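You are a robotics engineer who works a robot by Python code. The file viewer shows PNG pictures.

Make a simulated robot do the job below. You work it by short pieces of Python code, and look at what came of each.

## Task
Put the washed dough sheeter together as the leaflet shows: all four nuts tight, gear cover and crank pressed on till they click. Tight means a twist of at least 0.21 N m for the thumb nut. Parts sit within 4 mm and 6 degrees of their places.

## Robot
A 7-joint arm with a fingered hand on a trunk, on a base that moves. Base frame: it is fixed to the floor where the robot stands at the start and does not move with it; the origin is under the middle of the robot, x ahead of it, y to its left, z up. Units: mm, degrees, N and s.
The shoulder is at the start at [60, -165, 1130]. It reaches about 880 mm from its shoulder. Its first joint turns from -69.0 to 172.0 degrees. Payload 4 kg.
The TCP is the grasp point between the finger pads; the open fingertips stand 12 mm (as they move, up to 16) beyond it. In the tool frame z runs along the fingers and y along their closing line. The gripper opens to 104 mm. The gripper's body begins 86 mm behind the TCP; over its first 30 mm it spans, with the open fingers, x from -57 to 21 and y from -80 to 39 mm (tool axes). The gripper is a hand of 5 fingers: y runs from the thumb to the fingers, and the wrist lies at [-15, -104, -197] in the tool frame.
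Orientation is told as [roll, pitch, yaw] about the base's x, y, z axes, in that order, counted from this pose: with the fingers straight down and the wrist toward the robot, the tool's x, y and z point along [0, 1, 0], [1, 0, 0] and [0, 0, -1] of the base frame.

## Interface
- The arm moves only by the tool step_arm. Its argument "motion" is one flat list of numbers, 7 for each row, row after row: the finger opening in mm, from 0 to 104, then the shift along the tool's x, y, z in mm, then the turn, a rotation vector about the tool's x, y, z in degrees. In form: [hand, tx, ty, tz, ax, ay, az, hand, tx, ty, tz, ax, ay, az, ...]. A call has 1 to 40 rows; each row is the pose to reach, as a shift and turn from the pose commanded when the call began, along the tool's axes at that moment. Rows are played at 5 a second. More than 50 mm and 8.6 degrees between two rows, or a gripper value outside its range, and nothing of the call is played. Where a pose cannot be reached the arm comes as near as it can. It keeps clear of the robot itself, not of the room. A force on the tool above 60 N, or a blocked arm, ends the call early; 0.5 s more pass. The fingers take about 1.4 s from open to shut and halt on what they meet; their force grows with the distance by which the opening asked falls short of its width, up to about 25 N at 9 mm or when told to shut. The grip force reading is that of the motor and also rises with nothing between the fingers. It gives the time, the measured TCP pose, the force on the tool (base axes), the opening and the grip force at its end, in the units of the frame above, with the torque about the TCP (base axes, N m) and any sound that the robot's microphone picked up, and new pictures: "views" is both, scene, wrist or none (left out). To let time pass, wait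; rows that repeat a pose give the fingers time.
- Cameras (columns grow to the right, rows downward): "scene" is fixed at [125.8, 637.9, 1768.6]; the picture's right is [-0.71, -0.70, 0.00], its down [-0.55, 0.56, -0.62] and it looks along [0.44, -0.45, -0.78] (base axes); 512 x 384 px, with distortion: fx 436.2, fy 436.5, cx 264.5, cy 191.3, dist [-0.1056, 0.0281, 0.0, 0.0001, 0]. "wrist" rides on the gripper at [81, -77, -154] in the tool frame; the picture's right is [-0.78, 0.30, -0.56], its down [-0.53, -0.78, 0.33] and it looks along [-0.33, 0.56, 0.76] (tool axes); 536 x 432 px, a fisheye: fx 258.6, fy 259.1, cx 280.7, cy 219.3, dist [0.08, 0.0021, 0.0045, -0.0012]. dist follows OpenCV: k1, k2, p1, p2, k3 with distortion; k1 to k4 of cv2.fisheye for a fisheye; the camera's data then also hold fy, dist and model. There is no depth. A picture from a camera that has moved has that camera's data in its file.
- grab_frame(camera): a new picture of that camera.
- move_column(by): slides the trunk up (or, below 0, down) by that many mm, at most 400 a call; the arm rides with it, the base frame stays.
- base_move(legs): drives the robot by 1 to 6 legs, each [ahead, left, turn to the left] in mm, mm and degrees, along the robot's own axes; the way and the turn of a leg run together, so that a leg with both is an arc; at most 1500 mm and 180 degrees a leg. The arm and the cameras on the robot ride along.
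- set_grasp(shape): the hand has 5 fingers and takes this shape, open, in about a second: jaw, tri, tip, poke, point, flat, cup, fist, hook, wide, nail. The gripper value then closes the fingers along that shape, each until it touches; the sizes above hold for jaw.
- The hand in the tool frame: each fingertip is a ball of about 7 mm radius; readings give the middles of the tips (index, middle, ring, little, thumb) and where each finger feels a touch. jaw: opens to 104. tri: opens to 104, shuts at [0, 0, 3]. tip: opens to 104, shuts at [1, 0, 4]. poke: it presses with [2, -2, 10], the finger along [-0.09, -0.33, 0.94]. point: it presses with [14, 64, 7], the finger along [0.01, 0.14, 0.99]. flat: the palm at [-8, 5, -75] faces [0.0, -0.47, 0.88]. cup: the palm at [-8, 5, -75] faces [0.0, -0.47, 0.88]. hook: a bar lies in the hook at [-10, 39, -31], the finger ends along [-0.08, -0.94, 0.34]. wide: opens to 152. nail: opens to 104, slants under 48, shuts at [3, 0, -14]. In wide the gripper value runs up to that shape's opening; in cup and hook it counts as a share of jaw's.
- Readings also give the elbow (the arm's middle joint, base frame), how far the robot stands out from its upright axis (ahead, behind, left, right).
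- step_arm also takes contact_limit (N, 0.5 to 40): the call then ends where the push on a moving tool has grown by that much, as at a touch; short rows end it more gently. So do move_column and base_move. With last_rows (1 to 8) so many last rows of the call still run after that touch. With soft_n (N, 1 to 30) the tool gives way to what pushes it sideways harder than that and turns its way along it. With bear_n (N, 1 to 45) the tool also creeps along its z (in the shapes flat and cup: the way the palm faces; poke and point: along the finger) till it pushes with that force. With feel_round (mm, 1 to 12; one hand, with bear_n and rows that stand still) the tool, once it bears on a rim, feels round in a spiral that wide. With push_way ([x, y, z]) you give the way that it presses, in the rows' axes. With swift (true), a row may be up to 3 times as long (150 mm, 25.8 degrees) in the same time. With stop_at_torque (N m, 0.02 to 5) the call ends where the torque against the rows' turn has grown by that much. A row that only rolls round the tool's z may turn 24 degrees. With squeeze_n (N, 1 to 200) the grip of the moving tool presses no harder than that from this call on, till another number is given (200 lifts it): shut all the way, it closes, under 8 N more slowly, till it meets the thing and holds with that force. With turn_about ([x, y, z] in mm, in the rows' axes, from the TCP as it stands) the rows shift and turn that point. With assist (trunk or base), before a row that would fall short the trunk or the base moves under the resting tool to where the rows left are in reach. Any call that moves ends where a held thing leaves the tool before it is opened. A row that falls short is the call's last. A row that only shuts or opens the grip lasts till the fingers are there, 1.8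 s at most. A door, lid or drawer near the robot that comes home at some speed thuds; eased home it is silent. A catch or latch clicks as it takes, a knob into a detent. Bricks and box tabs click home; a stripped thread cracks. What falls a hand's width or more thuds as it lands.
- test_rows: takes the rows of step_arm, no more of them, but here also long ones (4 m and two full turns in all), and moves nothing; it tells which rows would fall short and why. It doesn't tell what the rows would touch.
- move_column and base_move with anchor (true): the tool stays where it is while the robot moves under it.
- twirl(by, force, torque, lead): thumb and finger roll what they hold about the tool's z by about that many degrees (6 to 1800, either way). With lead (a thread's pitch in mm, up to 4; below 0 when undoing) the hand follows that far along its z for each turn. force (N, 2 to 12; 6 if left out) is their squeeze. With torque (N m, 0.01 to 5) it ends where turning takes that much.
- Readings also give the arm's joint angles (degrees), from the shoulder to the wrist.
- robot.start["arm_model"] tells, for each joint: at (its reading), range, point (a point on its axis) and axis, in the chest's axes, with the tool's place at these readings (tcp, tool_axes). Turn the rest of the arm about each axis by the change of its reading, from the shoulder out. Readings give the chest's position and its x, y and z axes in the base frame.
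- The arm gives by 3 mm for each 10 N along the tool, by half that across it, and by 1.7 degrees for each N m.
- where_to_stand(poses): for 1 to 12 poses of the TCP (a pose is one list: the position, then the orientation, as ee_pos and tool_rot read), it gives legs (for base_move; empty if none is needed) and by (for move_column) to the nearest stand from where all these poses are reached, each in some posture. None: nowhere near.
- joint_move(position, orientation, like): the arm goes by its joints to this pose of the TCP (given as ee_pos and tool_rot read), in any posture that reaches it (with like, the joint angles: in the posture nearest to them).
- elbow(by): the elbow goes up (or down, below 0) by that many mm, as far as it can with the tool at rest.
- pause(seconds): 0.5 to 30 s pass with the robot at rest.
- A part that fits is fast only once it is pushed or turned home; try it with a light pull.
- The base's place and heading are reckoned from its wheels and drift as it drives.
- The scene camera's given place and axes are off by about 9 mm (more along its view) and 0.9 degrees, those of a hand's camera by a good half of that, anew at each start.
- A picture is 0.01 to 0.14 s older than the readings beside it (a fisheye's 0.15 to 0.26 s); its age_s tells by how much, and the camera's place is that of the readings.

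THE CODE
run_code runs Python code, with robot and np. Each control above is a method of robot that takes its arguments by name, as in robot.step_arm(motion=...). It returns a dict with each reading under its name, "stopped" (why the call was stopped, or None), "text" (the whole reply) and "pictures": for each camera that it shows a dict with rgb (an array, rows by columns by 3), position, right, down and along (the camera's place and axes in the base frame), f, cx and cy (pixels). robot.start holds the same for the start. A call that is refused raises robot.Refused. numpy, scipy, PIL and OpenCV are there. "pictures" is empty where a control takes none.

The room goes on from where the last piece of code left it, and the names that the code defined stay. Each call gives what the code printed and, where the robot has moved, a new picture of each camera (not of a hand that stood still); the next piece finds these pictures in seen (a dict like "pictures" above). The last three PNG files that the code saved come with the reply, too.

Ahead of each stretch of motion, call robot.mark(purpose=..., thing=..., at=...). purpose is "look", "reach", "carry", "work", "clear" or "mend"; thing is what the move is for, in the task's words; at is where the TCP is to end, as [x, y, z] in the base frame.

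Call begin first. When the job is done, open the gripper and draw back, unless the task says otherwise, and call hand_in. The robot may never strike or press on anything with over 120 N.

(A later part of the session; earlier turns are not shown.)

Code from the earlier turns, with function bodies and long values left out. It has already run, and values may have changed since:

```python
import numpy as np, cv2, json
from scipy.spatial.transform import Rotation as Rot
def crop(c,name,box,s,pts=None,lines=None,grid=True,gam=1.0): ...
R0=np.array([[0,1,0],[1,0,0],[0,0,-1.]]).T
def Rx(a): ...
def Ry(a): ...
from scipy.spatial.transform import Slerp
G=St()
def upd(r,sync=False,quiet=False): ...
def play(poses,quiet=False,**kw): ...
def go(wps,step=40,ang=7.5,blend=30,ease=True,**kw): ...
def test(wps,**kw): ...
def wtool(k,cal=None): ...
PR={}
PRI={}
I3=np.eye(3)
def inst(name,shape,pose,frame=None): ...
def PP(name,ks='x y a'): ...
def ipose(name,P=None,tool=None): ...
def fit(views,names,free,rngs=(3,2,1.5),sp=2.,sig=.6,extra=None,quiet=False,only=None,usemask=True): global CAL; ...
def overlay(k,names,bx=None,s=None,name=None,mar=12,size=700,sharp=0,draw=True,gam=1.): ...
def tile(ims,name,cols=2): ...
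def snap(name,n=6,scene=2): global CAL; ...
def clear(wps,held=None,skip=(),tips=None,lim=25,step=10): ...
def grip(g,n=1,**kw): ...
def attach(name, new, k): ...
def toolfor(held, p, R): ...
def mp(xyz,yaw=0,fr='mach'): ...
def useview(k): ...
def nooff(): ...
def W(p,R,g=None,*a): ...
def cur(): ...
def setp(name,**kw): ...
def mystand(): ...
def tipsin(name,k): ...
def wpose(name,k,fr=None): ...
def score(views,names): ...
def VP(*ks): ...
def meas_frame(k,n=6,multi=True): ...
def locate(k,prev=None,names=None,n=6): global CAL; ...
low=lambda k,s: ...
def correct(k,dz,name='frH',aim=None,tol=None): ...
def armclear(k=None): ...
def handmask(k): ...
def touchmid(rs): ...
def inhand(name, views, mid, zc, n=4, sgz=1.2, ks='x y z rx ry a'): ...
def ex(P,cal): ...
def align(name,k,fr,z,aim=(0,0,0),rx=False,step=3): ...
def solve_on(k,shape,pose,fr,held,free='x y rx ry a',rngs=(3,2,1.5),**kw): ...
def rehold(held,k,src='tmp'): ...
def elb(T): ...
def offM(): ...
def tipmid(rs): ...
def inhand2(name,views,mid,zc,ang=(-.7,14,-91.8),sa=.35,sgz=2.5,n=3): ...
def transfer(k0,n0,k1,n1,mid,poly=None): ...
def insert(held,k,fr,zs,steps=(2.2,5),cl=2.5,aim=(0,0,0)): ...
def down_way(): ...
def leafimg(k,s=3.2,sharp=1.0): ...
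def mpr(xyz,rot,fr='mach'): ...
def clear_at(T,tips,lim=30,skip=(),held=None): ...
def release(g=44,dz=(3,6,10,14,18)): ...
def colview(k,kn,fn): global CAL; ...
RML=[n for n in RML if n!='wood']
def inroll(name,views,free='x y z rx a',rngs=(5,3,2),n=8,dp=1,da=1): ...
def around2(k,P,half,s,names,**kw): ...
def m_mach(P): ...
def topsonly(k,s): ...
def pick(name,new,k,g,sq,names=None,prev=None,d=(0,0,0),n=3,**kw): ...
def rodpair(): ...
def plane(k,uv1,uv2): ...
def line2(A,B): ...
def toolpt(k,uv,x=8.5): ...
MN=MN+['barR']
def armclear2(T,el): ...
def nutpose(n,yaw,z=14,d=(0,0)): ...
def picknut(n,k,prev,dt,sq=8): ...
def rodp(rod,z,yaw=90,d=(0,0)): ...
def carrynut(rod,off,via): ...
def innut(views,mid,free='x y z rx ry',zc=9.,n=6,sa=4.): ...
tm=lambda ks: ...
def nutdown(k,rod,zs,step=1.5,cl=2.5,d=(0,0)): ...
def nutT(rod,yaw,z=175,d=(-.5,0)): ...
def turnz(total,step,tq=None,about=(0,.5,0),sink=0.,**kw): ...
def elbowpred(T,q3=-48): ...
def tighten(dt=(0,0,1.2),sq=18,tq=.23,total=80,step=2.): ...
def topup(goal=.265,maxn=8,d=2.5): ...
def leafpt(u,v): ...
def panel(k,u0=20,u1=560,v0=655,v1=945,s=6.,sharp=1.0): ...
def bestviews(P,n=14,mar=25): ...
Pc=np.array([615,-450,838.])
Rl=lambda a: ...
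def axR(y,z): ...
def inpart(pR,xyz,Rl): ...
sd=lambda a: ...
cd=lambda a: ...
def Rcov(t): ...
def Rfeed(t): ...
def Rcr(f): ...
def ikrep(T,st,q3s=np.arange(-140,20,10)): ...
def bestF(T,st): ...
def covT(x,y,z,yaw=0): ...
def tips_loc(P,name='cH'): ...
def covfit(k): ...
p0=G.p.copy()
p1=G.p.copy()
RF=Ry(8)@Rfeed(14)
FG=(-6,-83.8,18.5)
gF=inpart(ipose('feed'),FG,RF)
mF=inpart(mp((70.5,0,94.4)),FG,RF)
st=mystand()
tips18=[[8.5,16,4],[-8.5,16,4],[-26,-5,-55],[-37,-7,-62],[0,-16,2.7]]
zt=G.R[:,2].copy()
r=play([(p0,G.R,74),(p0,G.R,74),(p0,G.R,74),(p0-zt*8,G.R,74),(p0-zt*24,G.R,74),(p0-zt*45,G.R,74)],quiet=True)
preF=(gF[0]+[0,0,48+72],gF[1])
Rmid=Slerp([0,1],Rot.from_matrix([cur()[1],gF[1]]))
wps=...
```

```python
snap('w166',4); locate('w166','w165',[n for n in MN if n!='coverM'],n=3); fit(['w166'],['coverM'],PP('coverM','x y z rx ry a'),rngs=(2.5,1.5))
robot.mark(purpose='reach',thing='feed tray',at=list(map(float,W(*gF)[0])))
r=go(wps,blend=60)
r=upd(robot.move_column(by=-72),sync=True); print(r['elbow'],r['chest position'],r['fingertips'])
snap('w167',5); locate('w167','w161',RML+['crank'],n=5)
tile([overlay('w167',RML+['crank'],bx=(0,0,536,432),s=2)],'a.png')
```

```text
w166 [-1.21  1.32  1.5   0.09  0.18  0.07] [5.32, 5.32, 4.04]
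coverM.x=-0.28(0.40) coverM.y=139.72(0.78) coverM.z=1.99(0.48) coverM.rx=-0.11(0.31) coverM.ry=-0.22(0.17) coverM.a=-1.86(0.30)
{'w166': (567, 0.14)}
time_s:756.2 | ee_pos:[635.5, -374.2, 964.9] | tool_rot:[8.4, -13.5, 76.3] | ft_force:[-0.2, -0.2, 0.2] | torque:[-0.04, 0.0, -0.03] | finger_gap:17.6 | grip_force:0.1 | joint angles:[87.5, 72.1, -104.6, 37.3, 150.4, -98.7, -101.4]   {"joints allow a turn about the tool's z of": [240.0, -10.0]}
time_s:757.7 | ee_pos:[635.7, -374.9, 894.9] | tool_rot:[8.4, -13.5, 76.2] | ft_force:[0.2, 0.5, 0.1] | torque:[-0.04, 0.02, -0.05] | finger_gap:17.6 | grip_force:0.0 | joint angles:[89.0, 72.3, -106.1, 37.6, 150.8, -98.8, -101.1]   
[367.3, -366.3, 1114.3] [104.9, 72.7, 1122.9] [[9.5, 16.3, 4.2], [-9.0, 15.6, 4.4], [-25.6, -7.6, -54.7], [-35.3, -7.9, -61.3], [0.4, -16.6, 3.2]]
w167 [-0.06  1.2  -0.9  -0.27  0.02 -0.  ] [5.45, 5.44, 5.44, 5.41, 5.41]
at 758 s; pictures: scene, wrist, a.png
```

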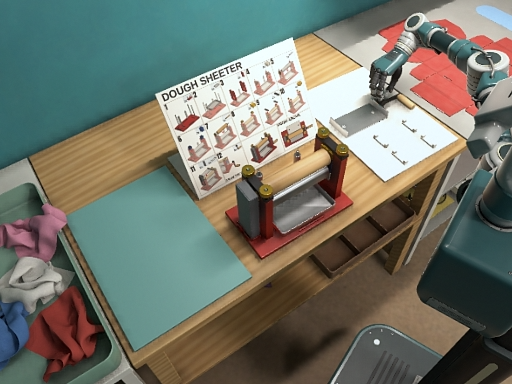

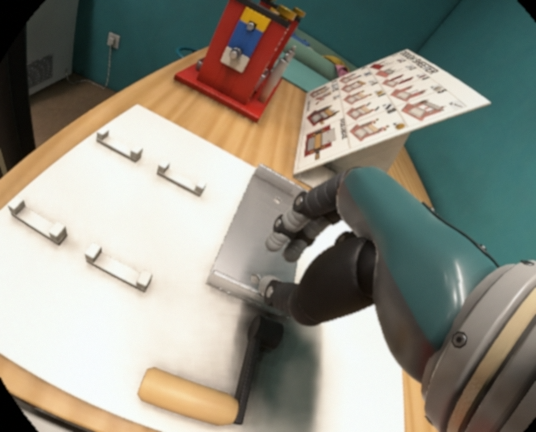

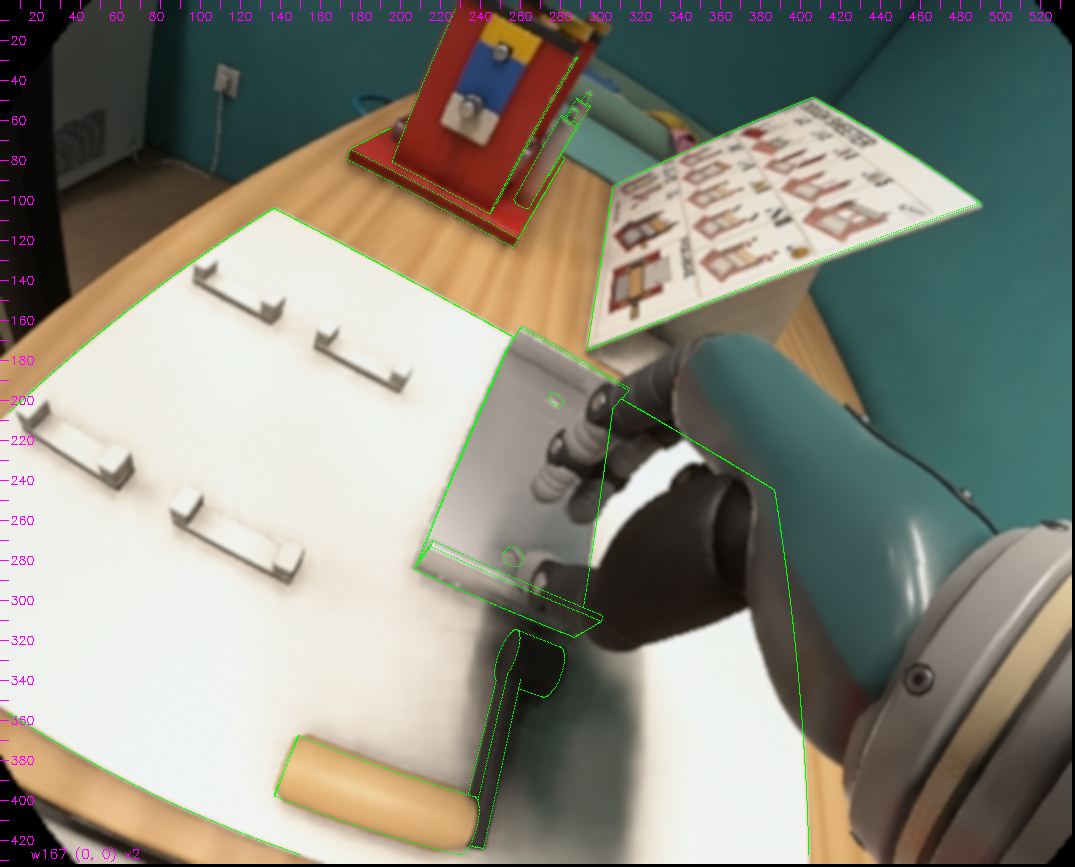

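```python
vs=['w160','w161','w167']
PRI['crF.z']=(11.2,.7)
fit(vs,['crank','feed','wmat','mach','leaf','frR','cover'],PP('crF','x y z a')+['Khr','Khl','Kat','KL','Ke','Kgr','Kgl','Kaw']+PP('feed','x y a')+['fx','fy','fh','ft','fw','fhr']+VP(*vs),rngs=(3,2,1.5))
tile([around2('w167',Pc+[10,10,0],70,5,['crank','feed'],sharp=.8,gam=.6),overlay('w167',['feed'],s=5,sharp=.8)],'a.png',2)
useview('w167'); gF=inpart(ipose('feed'),FG,RF)
test([W(*gF,18)]); print(tipsin('feed','w167'))
```

```text
crF.x=641.35(0.36) crF.y=-406.08(0.28) crF.z=11.24(0.67) crF.a=-12.80(0.19) Khr=11.57(0.20) Khl=21.80(0.35) Kat=6.73(0.34) KL=70.40(0.34) Ke=6.56(0.36) Kgr=11.23(0.09) Kgl=66.29(0.34) Kaw=5.55(0.46) feed.x=658.51(0.26) feed.y=-296.08(0.40) feed.a=-12.85(0.08) fx=42.79(0.15) fy=86.58(0.41) fh=22.88(0.41) ft=1.20(0.61) fw=2.62(0.31) fhr=4.19(0.35) v_w160_0=-0.55(0.25) v_w160_1=1.32(0.13) v_w160_2=3.07(0.22) v_w160_3=-0.29(0.04) v_w160_4=0.18(0.05) v_w160_5=-0.08(0.04) v_w161_0=-0.63(0.18) v_w161_1=0.66(0.08) v_w161_2=1.46(0.17) v_w161_3=-0.32(0.04) v_w161_4=0.03(0.04) v_w161_5=-0.12(0.04) v_w167_0=-0.08(0.14) v_w167_1=1.27(0.08) v_w167_2=-0.95(0.11) v_w167_3=-0.28(0.03) v_w167_4=0.03(0.03) v_w167_5=0.02(0.03)
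{'w160': (2037, 0.3), 'w161': (2094, 0.26), 'w167': (2328, 0.2)}
offset [-0.47  1.78 -1.87] [-0.25  0.02  0.  ]
every row is in reach
fingertips at the last pose, as now bent (base frame): [[627.0, -358.0, 848.0], [644.0, -362.0, 846.0], [659.0, -403.0, 894.0], [669.0, -408.0, 899.0], [628.0, -391.0, 840.0]]
[[ -12.35  -65.28   65.87]
 [   5.92  -65.66   62.9 ]
 [  30.22 -101.59  112.15]
 [  40.75 -103.27  117.06]
 [  -3.84  -97.4    58.  ]]
at 758 s; pictures: scene, wrist, a.png
```

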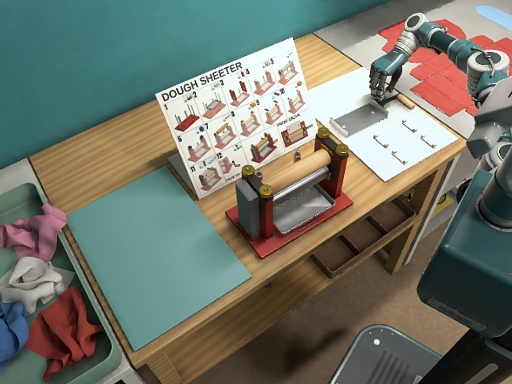

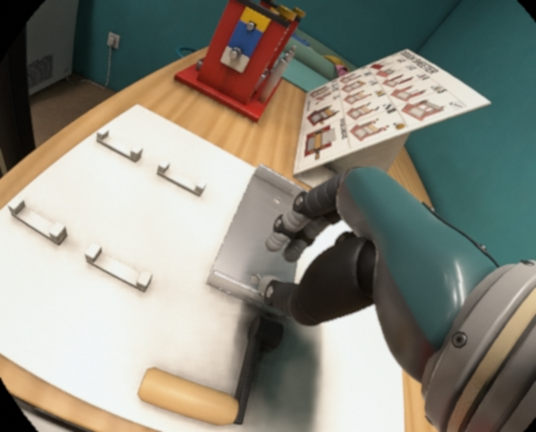

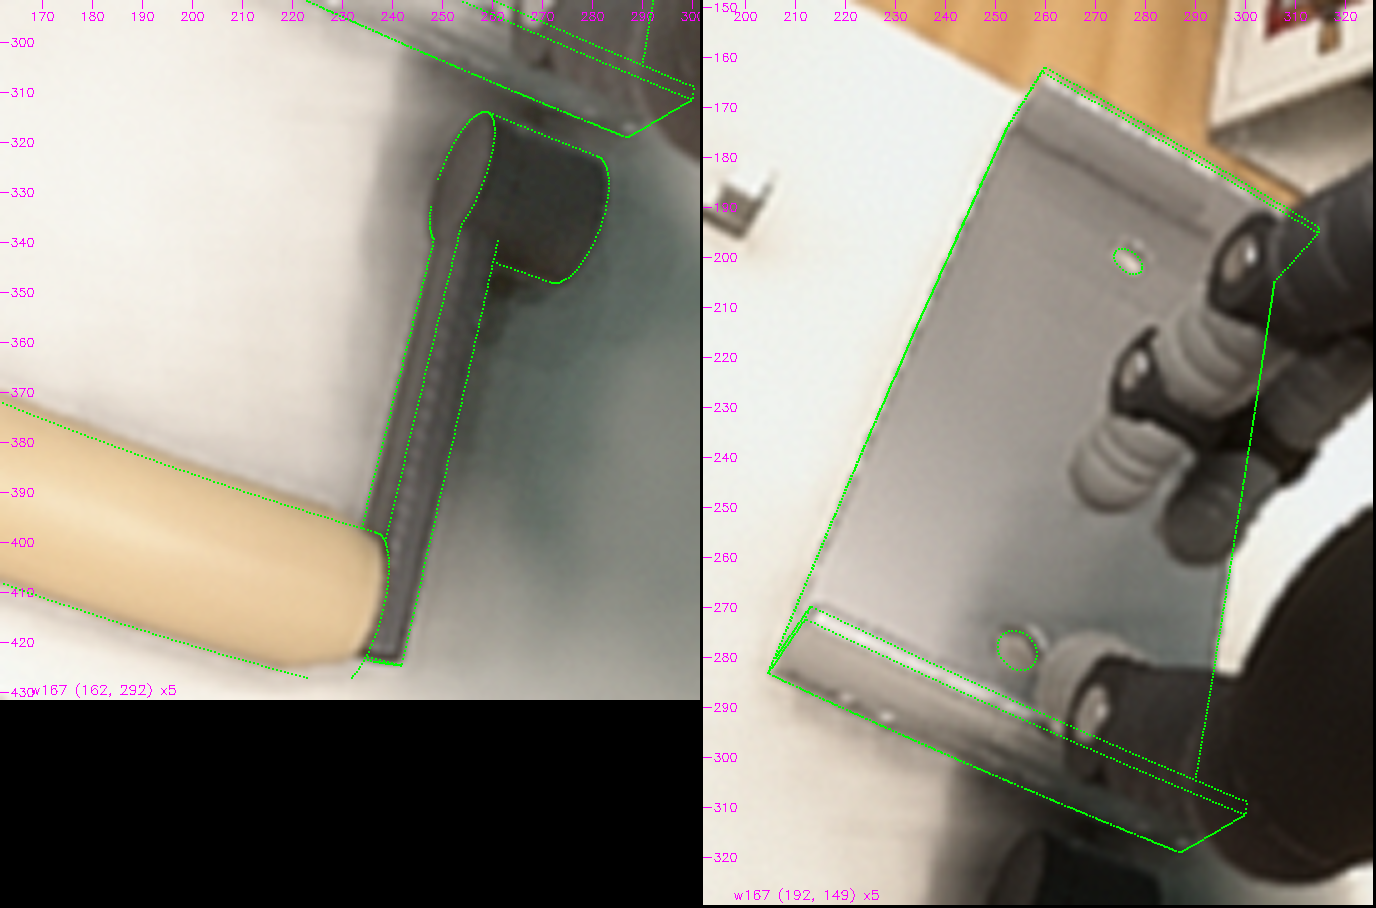

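```python
PR.update(ft=4.,fhr=4.6,fx=41.8,fy=85.6)
fit(vs,['feed'],PP('feed','x y a')+['fx','fy','fh','fw'],rngs=(2,1.5))
FG=(-6,-(PR['fy']-PR['fw']/2)+.4,18.8); gF=inpart(ipose('feed'),FG,RF); print(FG)
r=go([W(gF[0]+[0,0,16],gF[1],18,14),W(*gF,18,4)],blend=3,contact_limit=2.5)
snap('w168',5); locate('w168','w167',RML+['crank'],n=3); print(tipsin('feed','w168'))
tile([overlay('w168',['feed','crank'],bx=(170,130,370,400),s=4,gam=.7)],'a.png')
```

```text
feed.x=657.55(0.12) feed.y=-297.03(0.31) feed.a=-12.74(0.09) fx=42.14(0.09) fy=85.49(0.31) fh=23.28(0.39) fw=2.50(0.32)
{'w160': (430, 0.28), 'w161': (506, 0.26), 'w167': (461, 0.25)}
(-6, -83.84335862010876, 18.8)
time_s:760.3 | ee_pos:[631.3, -375.6, 846.4] | tool_rot:[8.3, -14.5, 75.5] | ft_force:[0.7, 0.3, 0.0] | torque:[0.02, 0.0, -0.02] | finger_gap:17.6 | grip_force:0.1 | joint angles:[72.5, 71.0, -89.1, 34.3, 147.3, -97.9, -104.1]   {"joints allow a turn about the tool's z of": [250.0, -10.0]}
w168 [-0.9   0.78  1.5  -0.37 -0.    0.02] [5.79, 5.26, 4.87]
[[ -16.02  -66.41   20.48]
 [   2.25  -67.04   17.55]
 [  25.83 -104.06   66.33]
 [  36.32 -105.98   71.25]
 [  -8.    -98.54   12.16]]
at 760 s; pictures: scene, wrist, a.png
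```

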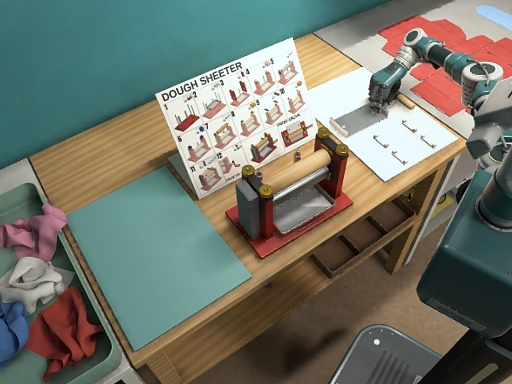

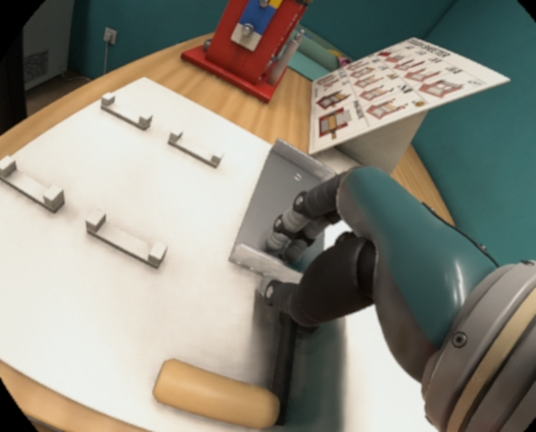

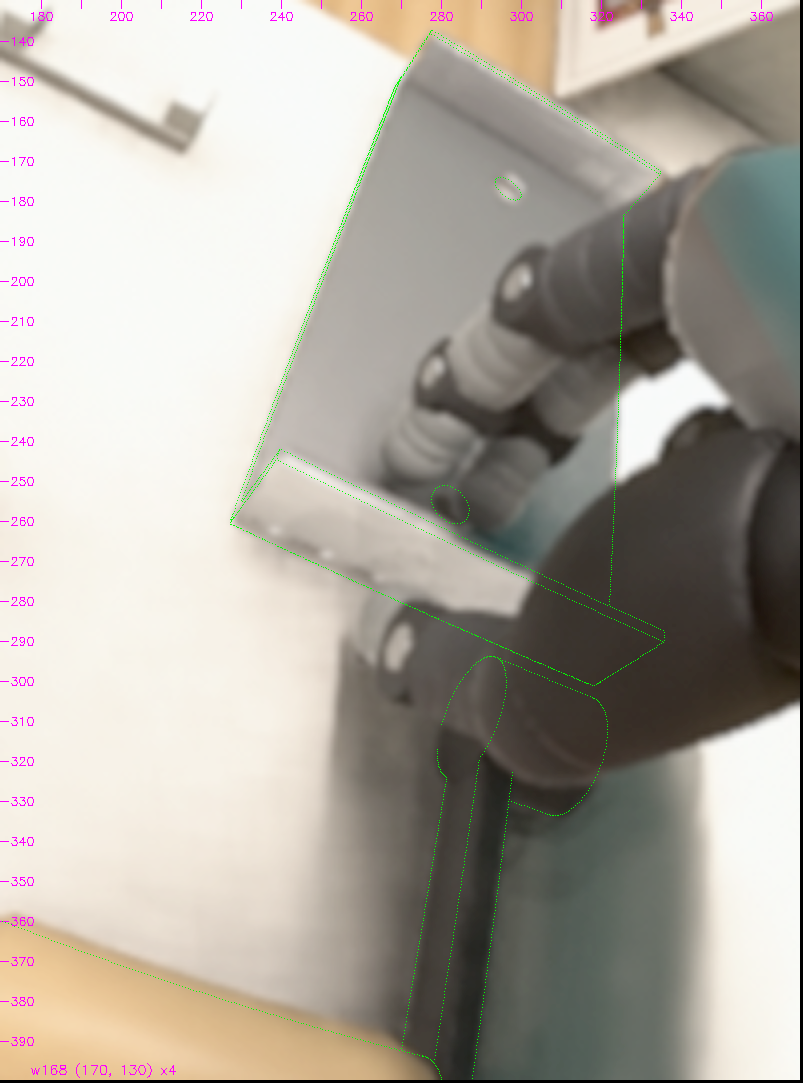

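```python
Q=ipose('feed')[1]; d=Q@np.array([0.5,-1.5,-1.0]); q=(G.p+d,G.R.copy(),0)
r=play([(q[0],q[1],G.grip),q,q,q],squeeze_n=26)
if r['grip_force']<20: r=grip(0,3)
print(r['fingertips'],r.get('touch'))
snap('w169',4); locate('w169','w168',[n for n in RML if n!='feed']+['crank'],n=3)
inst('feedg','feed',[PR['feed.'+a] for a in'x y z rx ry a'.split()],'tab'); G.views['w169']['inst']=[x if x!='feed' else 'feedg' for x in G.scene]
fit(['w169'],['feedg'],PP('feedg','x y rx a'),rngs=(5,3,2)); print(tipsin('feedg','w169'))
tile([overlay('w169',['feedg','crank'],bx=(190,110,370,340),s=4,gam=.7)],'a.png')
```

```text
time_s:763.1 | ee_pos:[631.6, -377.7, 846.7] | tool_rot:[8.3, -14.3, 75.3] | ft_force:[-0.2, -0.3, 0.4] | torque:[-0.04, 0.02, -0.02] | finger_gap:0.0 | grip_force:24.5 | joint angles:[72.4, 71.0, -89.0, 34.1, 147.3, -98.1, -104.3]   {'mean force': [0.1, -0.12, -0.08], 'touch': [[8.8, 0.9, 3.0], [-6.0, 1.2, 2.2], None, None, [0.6, -3.3, 3.3]], "joints allow a turn about the tool's z of": [250.0, -10.0]}
[[8.1, 4.8, 4.1], [-5.7, 6.3, 2.6], [-24.9, -5.3, -64.8], [-37.1, -4.6, -69.9], [0.8, -7.0, 2.4]] [[8.8, 0.9, 3.0], [-6.0, 1.2, 2.2], None, None, [0.6, -3.3, 3.3]]
w169 [-1.23  1.43 -0.64 -0.23 -0.01  0.08] [5.73, 5.68, 5.1]
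feedg.x=655.72(0.19) feedg.y=-298.66(0.34) feedg.rx=-0.53(0.24) feedg.a=-12.48(0.14)
{'w169': (418, 0.35)}
[[ -13.84  -77.56   15.1 ]
 [   0.08  -76.55   14.99]
 [  27.66 -105.03   73.94]
 [  40.45 -105.7    77.3 ]
 [  -6.85  -89.44   12.74]]
at 763 s; pictures: scene, wrist, a.png
```

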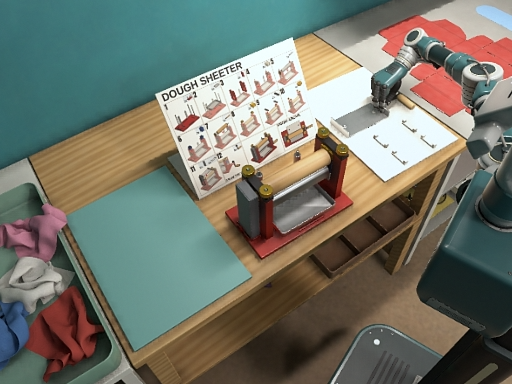

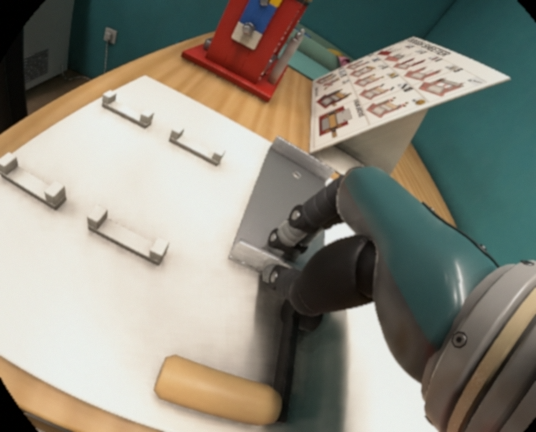

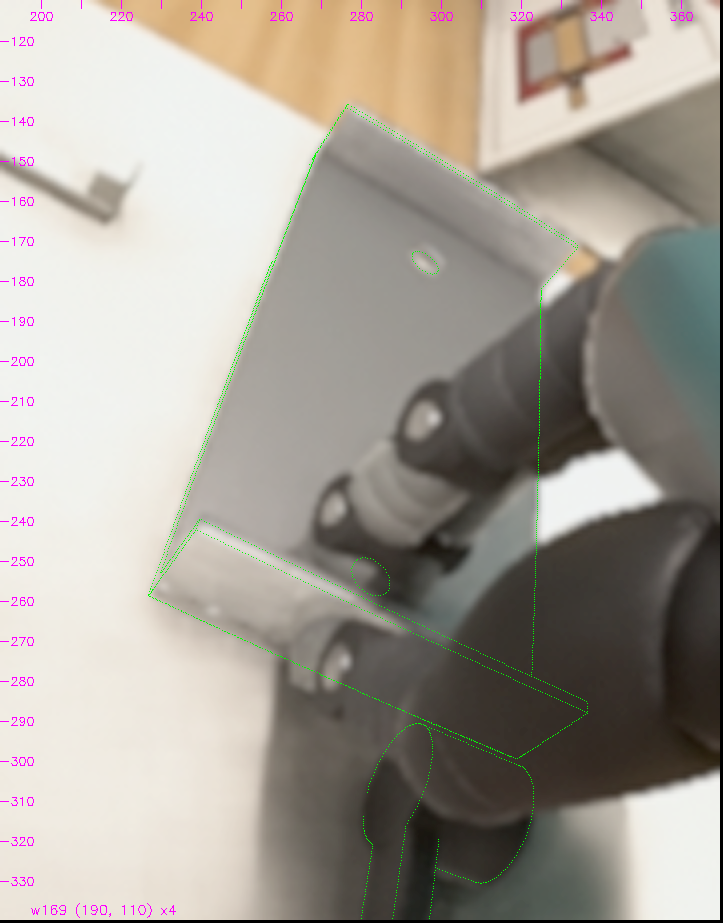

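```python
attach('feedg','fH','w169'); G.scene=[x for x in G.scene if x!='feed']; G.views['w169']['inst']=list(G.scene); RML.remove('feed'); RML.append('crank')
print([round(PR[a],2) for a in PP('fH','x y z rx ry a')]); fref={a:PR[a] for a in PP('fH','x y z rx ry a')}
robot.mark(purpose='carry',thing='feed tray',at=list(map(float,W(*toolfor('fH',*mp((70.5,0,94.4))))[0])))
r=play([(G.p+[0,0,z],G.R,0) for z in(2,5,10,17,25,25,25)]); print(r['fingertips'],r.get('touch'))
snap('w170',4); locate('w170','w169',RML,n=3)
tile([overlay('w170',['fH','crank'],bx=(190,110,370,340),s=4,gam=.7),crop(G.views['w170']['S'],None,(310,70,420,150),7)],'a.png')
```

```text
[76.54, -7.4, -36.48, -14.91, -7.69, -87.72]
time_s:764.8 | ee_pos:[632.5, -379.8, 871.2] | tool_rot:[8.3, -14.1, 75.3] | ft_force:[-0.3, 0.1, -2.1] | torque:[-0.11, 0.02, 0.01] | finger_gap:0.0 | grip_force:25.0 | joint angles:[75.6, 72.6, -87.9, 36.5, 144.8, -99.1, -101.2]   {'mean force': [0.21, -0.03, -1.55], 'touch': [[8.5, 2.7, 1.2], [-9.4, 3.1, 2.6], None, None, [-0.7, -3.2, 3.9]], "joints allow a turn about the tool's z of": [250.0, -10.0]}
[[9.2, 5.6, 4.2], [-8.7, 6.3, 3.7], [-24.9, -3.9, -65.3], [-37.0, -5.5, -71.3], [0.4, -6.9, 2.3]] [[8.5, 2.7, 1.2], [-9.4, 3.1, 2.6], None, None, [-0.7, -3.2, 3.9]]
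w170 [-1.73  1.18  0.21 -0.2  -0.01  0.14] [5.81, 5.75, 5.08]
at 765 s; pictures: scene, wrist, a.png
```

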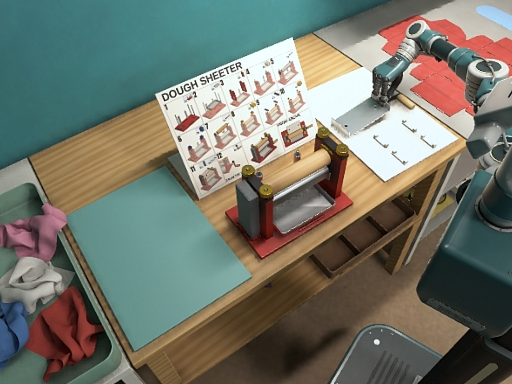

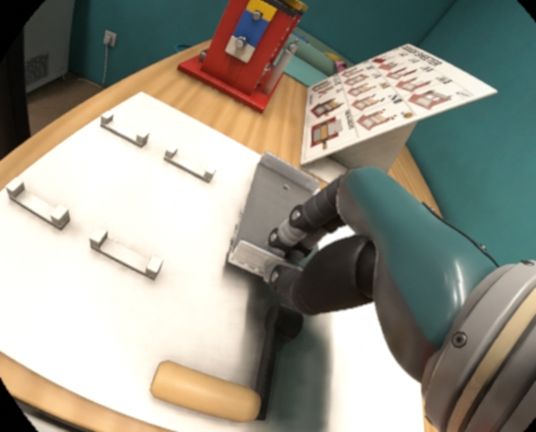

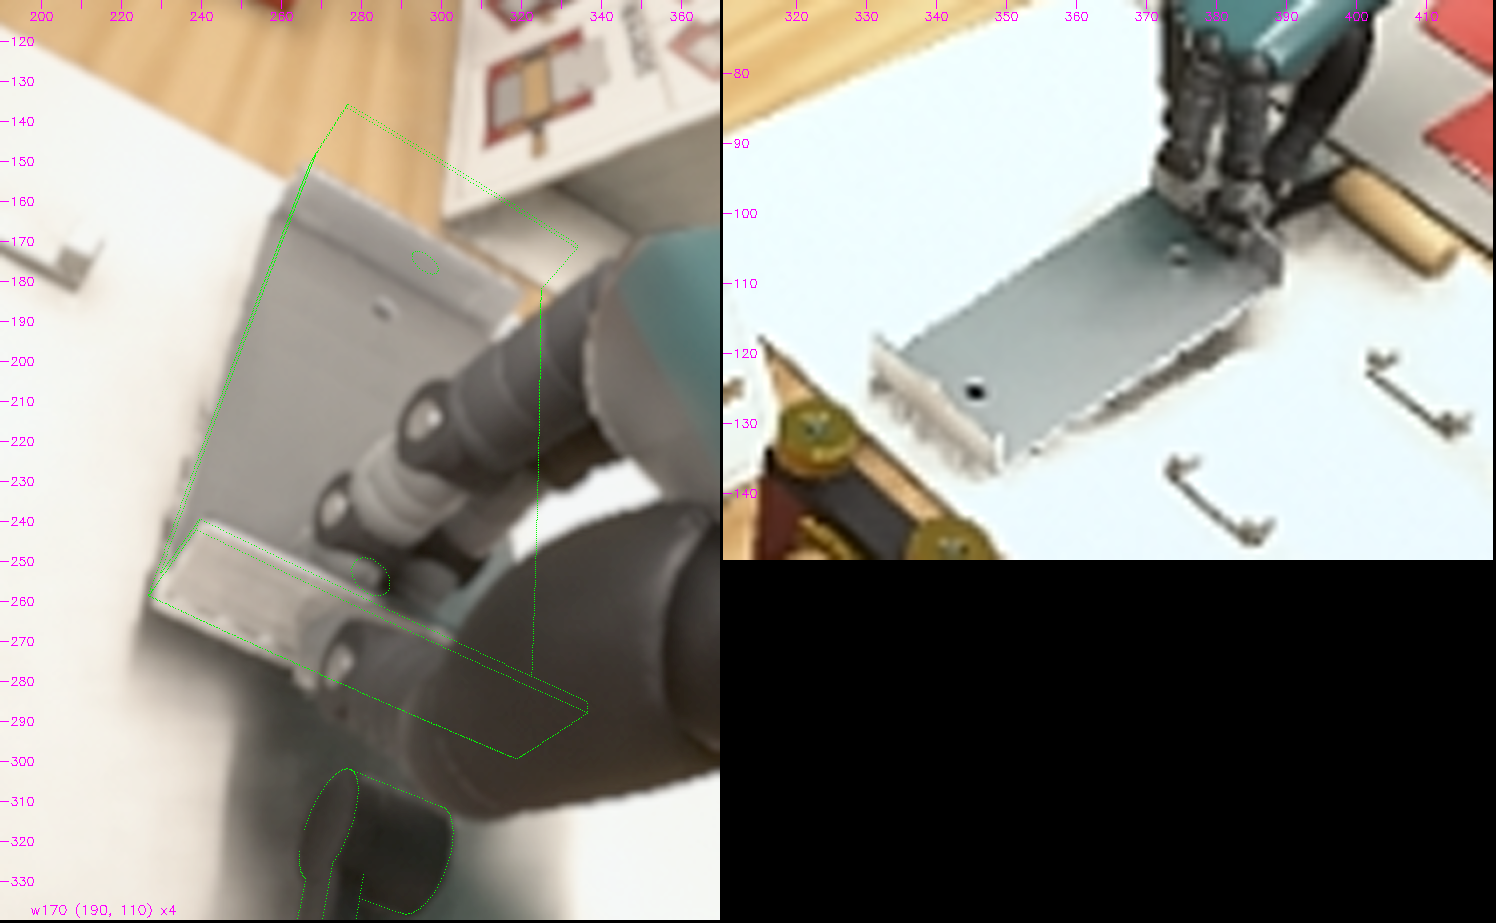

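```python
def inh(name): return ipose(name,PR,(np.zeros(3),I3))
def setinh(name,p,R):
    # p,R in tool axes
    U=R0; setp(name,**dict(zip('x y z rx ry a'.split(),[*(U@p),*Rot.from_matrix(U@R).as_euler('xyz',degrees=True)])))
p_,R_=inh('fH'); setinh('fH',p_,R_); print([round(PR[a],2) for a in PP('fH','x y z rx ry a')])
PIN=np.array([0,-.5,3.]); pin0=(PIN-p_)@R_; print(pin0)
def feedfit(k,droops=(0,),sz=1.5):
    p0_,R0_=inh('fH'); best=(-1,None); ks=PP('fH','x y z rx ry a')
    def ex(P,cal):
        p,R=ipose('fH',P,(np.zeros(3),I3)); t=(PIN-p)@R; return [(t[0]-pin0[0])/1.,(t[1]+PR['fy']-PR['fw']/2)/.6,(t[2]-pin0[2])/sz]
    for a in droops:
        Q=Rx(a); setinh('fH',PIN+Q@(p0_-PIN),Q@R0_)
        fit([k],['fH'],ks,rngs=(4,2.5,1.5),extra=ex,quiet=True); s=score([k],['fH'])
        if s>best[0]: best=(s,{a:PR[a] for a in ks})
    PR.update(best[1]); fit([k],['fH'],ks,rngs=(1.5,),extra=ex); p,R=inh('fH'); print('score',best[0],'pinch at',(PIN-p)@R)
feedfit('w170',(5,7,9,11,13))
print(wpose('fH','w170'))
p,R=ipose('fH',PR,wtool('w170')); print('far corners',p+R@[42,85.5,0],p+R@[-42,85.5,0])
tile([overlay('w170',['fH'],bx=(190,110,370,340),s=4,gam=.7)],'a.png')
```

```text
[76.54, -7.4, -36.48, -14.91, -7.69, -87.72]
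[ -5.88 -83.    13.69]
fH.x=72.11(0.41) fH.y=-8.45(0.29) fH.z=-47.29(0.63) fH.rx=-22.62(0.30) fH.ry=-7.89(0.81) fH.a=-86.62(0.34)
{'w170': (414, 0.37)}
score 5.6968827 pinch at [ -6.52 -84.    14.42]
[ 654.96 -300.99  841.91   -8.21   -0.49  -11.41]
far corners [ 712.97 -226.37  830.07] [ 630.64 -209.75  829.35]
at 765 s; pictures: a.png
```

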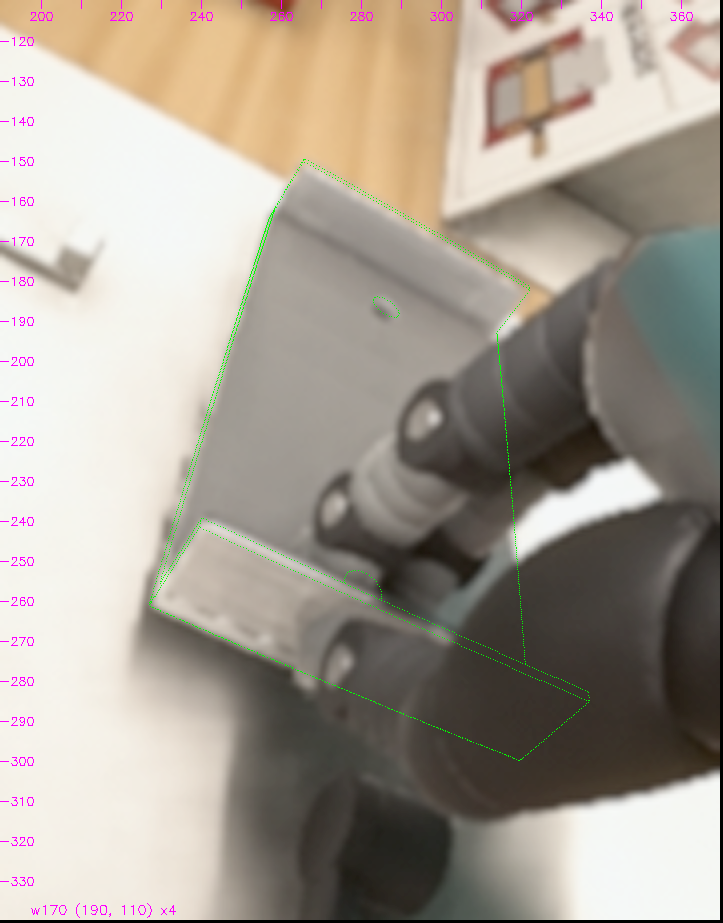

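```python
ax=ipose('feed')[1][:,0]; pin=G.p+G.R@PIN; ps=[]
for f in(.15,.35,.55,.75,.9,1,1,1):
    R=Rot.from_rotvec(ax*np.radians(4*f)).as_matrix()@G.R; ps.append((pin+np.array([-8,0,25])*f-R@PIN,R,0))
r=play(ps); print(r['fingertips'],r.get('touch'))
snap('w171',4); locate('w171','w170',RML,n=3); feedfit('w171',(0,2,4,6,8,10))
print(wpose('fH','w171')); p,R=ipose('fH',PR,wtool('w171')); print('far corners',p+R@[42,85.5,0],p+R@[-42,85.5,0])
tile([overlay('w171',['fH'],bx=(190,110,370,340),s=4,gam=.7),crop(G.views['w171']['S'],None,(310,70,420,150),7)],'a.png')
```

```text
time_s:766.5 | ee_pos:[622.6, -379.9, 897.4] | tool_rot:[8.3, -18.3, 75.4] | ft_force:[-0.3, 0.2, -2.0] | torque:[-0.12, 0.04, -0.03] | finger_gap:0.0 | grip_force:24.8 | joint angles:[75.9, 74.5, -85.7, 37.2, 147.0, -102.3, -100.1]   {'mean force': [-0.14, -0.33, -1.44], 'touch': [[8.6, 4.1, 0.3], [-9.1, 3.2, 3.0], None, None, [-0.3, -1.9, 3.4]], "joints allow a turn about the tool's z of": [240.0, -10.0]}
[[9.2, 5.6, 4.2], [-8.7, 6.3, 3.7], [-24.9, -3.9, -65.3], [-37.0, -5.5, -71.3], [0.4, -6.9, 2.3]] [[8.6, 4.1, 0.3], [-9.1, 3.2, 3.0], None, None, [-0.3, -1.9, 3.4]]
w171 [-1.01  1.77 -0.86 -0.22  0.05  0.02] [5.8, 5.8, 5.74]
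fH.x=70.19(0.42) fH.y=-8.78(0.30) fH.z=-50.44(0.64) fH.rx=-25.02(0.29) fH.ry=-7.38(0.81) fH.a=-86.91(0.38)
{'w171': (393, 0.32)}
score 5.120231 pinch at [ -6.38 -84.12  14.44]
[ 646.42 -300.39  869.2    -6.55   -0.08  -11.58]
far corners [ 704.64 -225.61  859.52] [ 622.35 -208.75  859.4 ]
at 767 s; pictures: scene, wrist, a.png
```

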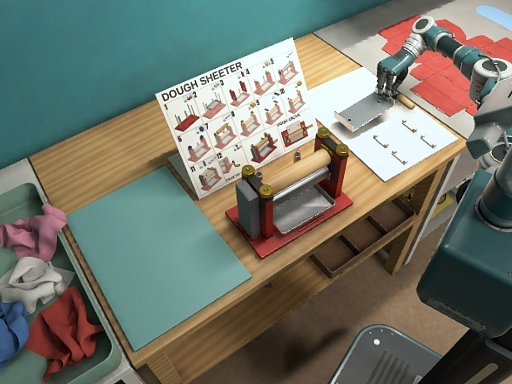

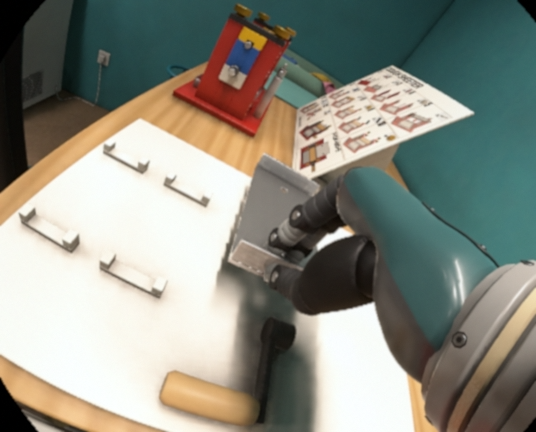

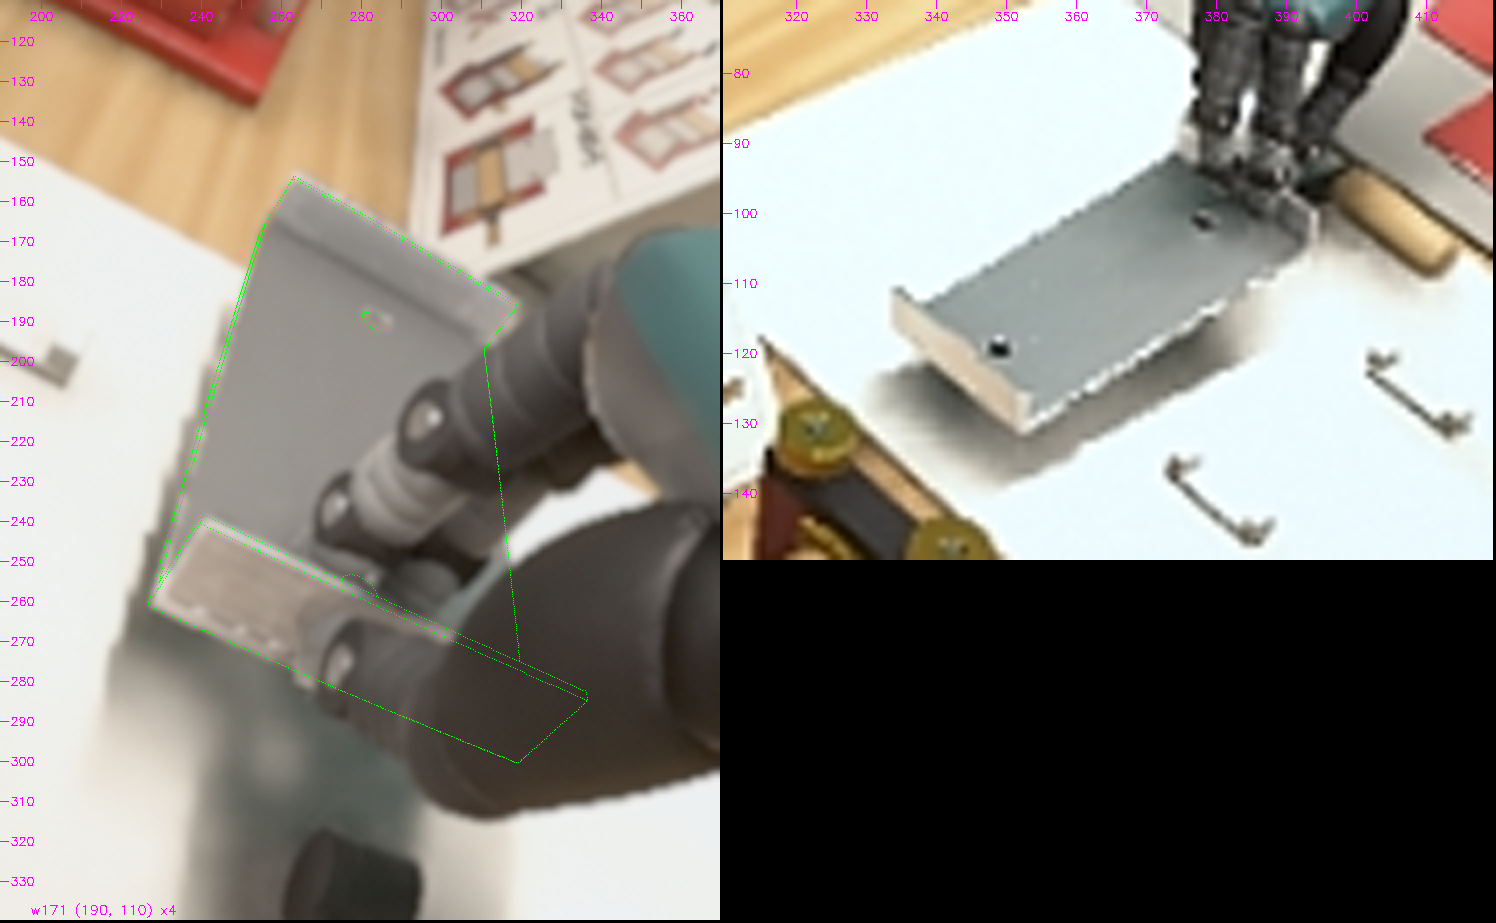

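```python
G.off=(np.array([-1,1,0.]),np.eye(3))
def feedT(x,y,z,rx=0): return toolfor('fH',*mpr((x,y,z),(rx,0,0)))
print(wpose('fH','w171','mach'))
wps=[W(*feedT(125,-335,85,-4)),W(*feedT(120,-220,148,0)),W(*feedT(112,-45,150,1)),W(*feedT(80,0,130,1),None,16)]
clear(wps,held='fH',lim=30); test(wps,step=24)
st=mystand()
for w in [feedT(125,-335,85,-4),feedT(120,-220,148,0),feedT(112,-45,150,1),feedT(70.5,0,94)]: print(bestF(w,st))
```

```text
[ 141.75 -374.34   35.25   -6.55   -0.08   -0.37]
clearance {'frR/fing': (17.8, '39/40'), 'frR/thumb': (15.9, '40/40'), 'frR/held': (1.3, '39/40'), 'frL/held': (16.3, '40/40'), 'blL/held': (22.6, '40/40'), 'blR/held': (19.7, '40/40'), 'woodM/held': (16.3, '40/40'), 'yeL/held': (21.7, '40/40'), 'yeR/held': (19.4, '40/40'), 'rBL/held': (21.7, '40/40'), 'rBR/thumb': (27.1, '40/40'), 'rBR/held': (12.4, '39/40'), 'barL/held': (14.9, '40/40'), 'barR/fing': (18.4, '39/40'), 'barR/thumb': (16.9, '40/40'), 'barR/held': (1.2, '39/40'), 'nBR/fing': (22.8, '39/40'), 'nBR/thumb': (17.3, '40/40'), 'nBR/held': (8.5, '38/40'), 'nBL/held': (17.1, '40/40')}
every row is in reach
fingertips at the last pose, as now bent (base frame): [[626.0, 6.0, 979.0], [643.0, 3.0, 977.0], [659.0, -40.0, 1032.0], [671.0, -46.0, 1035.0], [632.0, -8.0, 974.0]]
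(np.float64(17.4278280283512), array([ 71.3 ,  81.98, -74.  ,  55.54, 146.57, -97.09, -89.13]), array([ 317.22, -398.28, 1105.44]))
(np.float64(24.32098925491192), array([ 35.39,  75.19, -18.  ,  75.93, 134.72, -90.68, -64.97]), array([ 320.69, -390.67, 1056.82]))
(np.float64(39.343396655377205), array([ 48.38,  63.81, -32.  ,  92.06, 124.66, -72.1 , -47.52]), array([ 376.52, -353.94, 1028.35]))
(np.float64(41.360335066053366), array([ 39.33,  62.38, -32.  , 102.64, 118.23, -62.14, -44.15]), array([ 364.43, -351.87, 1003.18]))
at 767 s; pictures: scene, wrist
```

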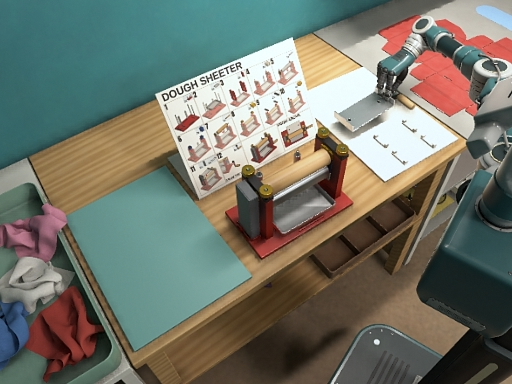

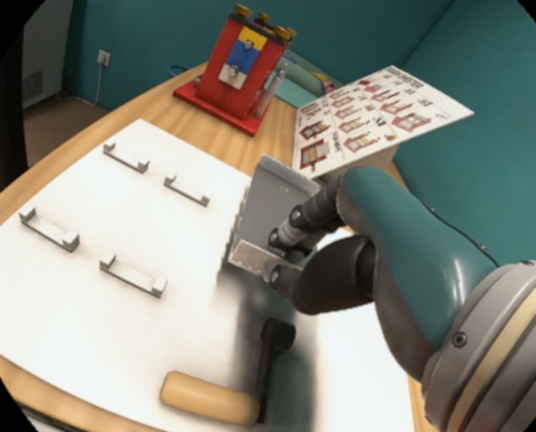

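```python
wps=[W(*feedT(125,-335,85,-4)),W(*feedT(120,-220,148,0)),W(*feedT(114,-2,146,1)),W(*feedT(82,0,130,1),None,14)]
clear(wps,held='fH',lim=16)
r=go(wps,step=24,blend=16); print(r['fingertips'],r.get('touch'),r['elbow'])
snap('w172',5); locate('w172','w159',MN,n=6); feedfit('w172',(-1,0,1,2,3,5))
print(wpose('fH','w172','mach'))
tile([overlay('w172',['fH']+MN,bx=(150,80,400,360),s=4,gam=.7),crop(G.views['w172']['S'],None,(240,110,360,200),5)],'a.png')
```

```text
clearance {'frR/held': (12.9, '43/44'), 'barL/held': (14.9, '44/44'), 'barR/held': (13.0, '43/44')}
time_s:771.6 | ee_pos:[635.4, -3.6, 979.4] | tool_rot:[8.7, -25.6, 75.7] | ft_force:[1.0, 0.2, -2.7] | torque:[-0.14, 0.06, 0.0] | finger_gap:0.0 | grip_force:25.5 | joint angles:[80.8, 71.6, -81.0, 100.2, 141.0, -51.6, -56.2]   {'touch': [[7.9, 3.2, 0.7], [-8.6, 2.0, 1.8], None, None, [0.7, -3.4, 4.2]], "joints allow a turn about the tool's z of": [200.0, -140.0]}
[[7.6, 5.2, 4.9], [-8.7, 6.3, 3.7], [-24.9, -3.9, -65.3], [-37.0, -5.5, -71.3], [0.4, -6.9, 2.3]] [[7.9, 3.2, 0.7], [-8.6, 2.0, 1.8], None, None, [0.7, -3.4, 4.2]] [369.1, -364.1, 1108.6]
w172 [ 0.04  2.83  0.01 -0.09 -0.16  0.01] [5.57, 5.52, 5.4, 4.43, 4.26, 3.39]
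fH.x=70.00(0.42) fH.y=-9.09(0.42) fH.z=-50.63(0.62) fH.rx=-24.62(0.30) fH.ry=-6.65(1.07) fH.a=-87.99(0.52)
{'w172': (258, 0.36)}
score 6.0827255 pinch at [ -5.96 -84.03  15.01]
[ 82.75   1.91 129.28   1.22   0.83  -0.56]
at 772 s; pictures: scene, wrist, a.png
```

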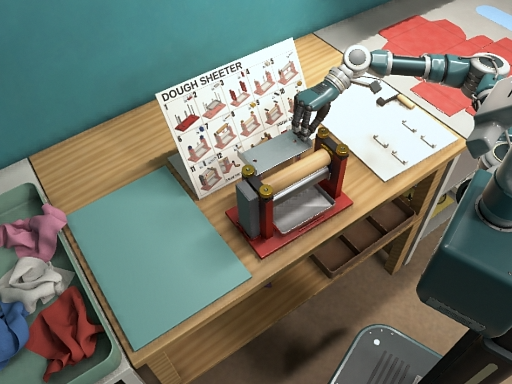

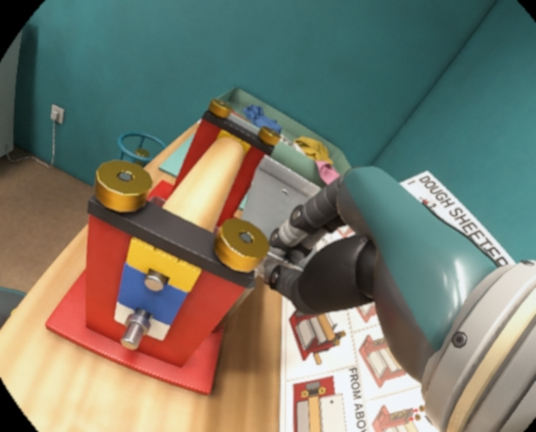

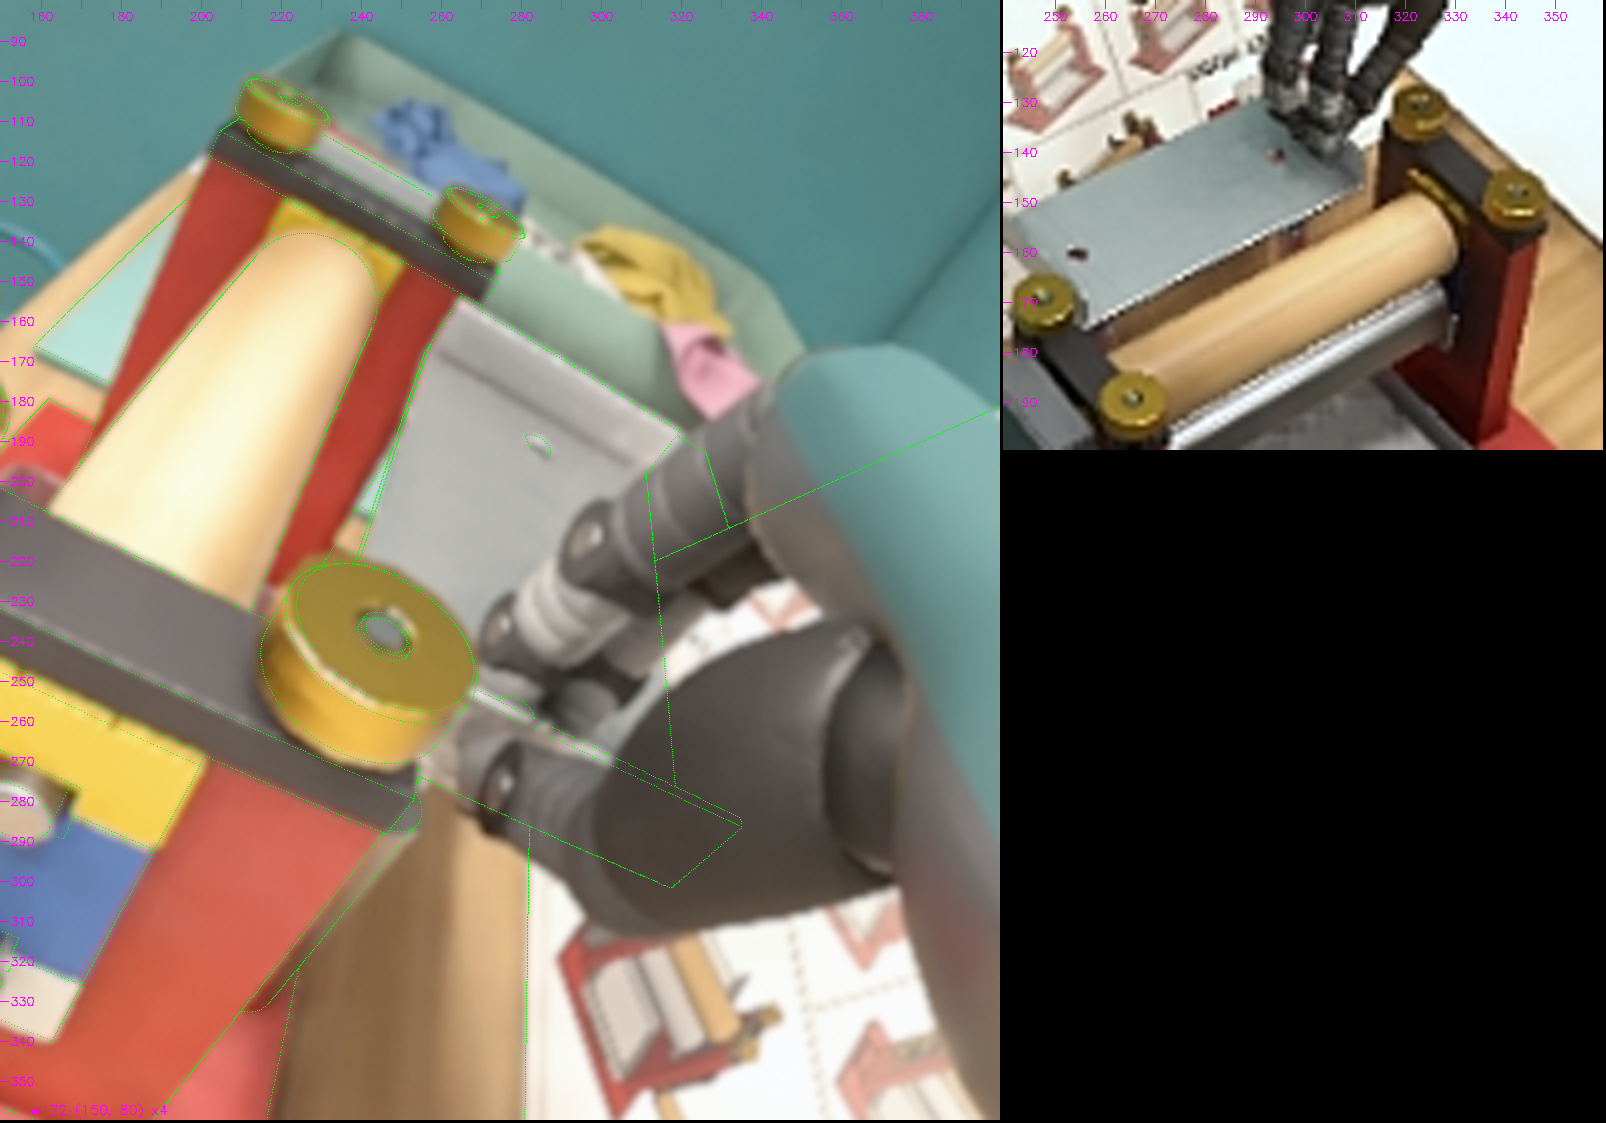

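```python
tile([overlay('S:w172',['fH']+MN,bx=(230,115,360,215),s=10),around2('w172',mp((0,-140,80.7))[0],30,12,['steelM'],draw=False,sharp=.8)],'a.png',1)
```

```text
at 772 s; pictures: a.png
```

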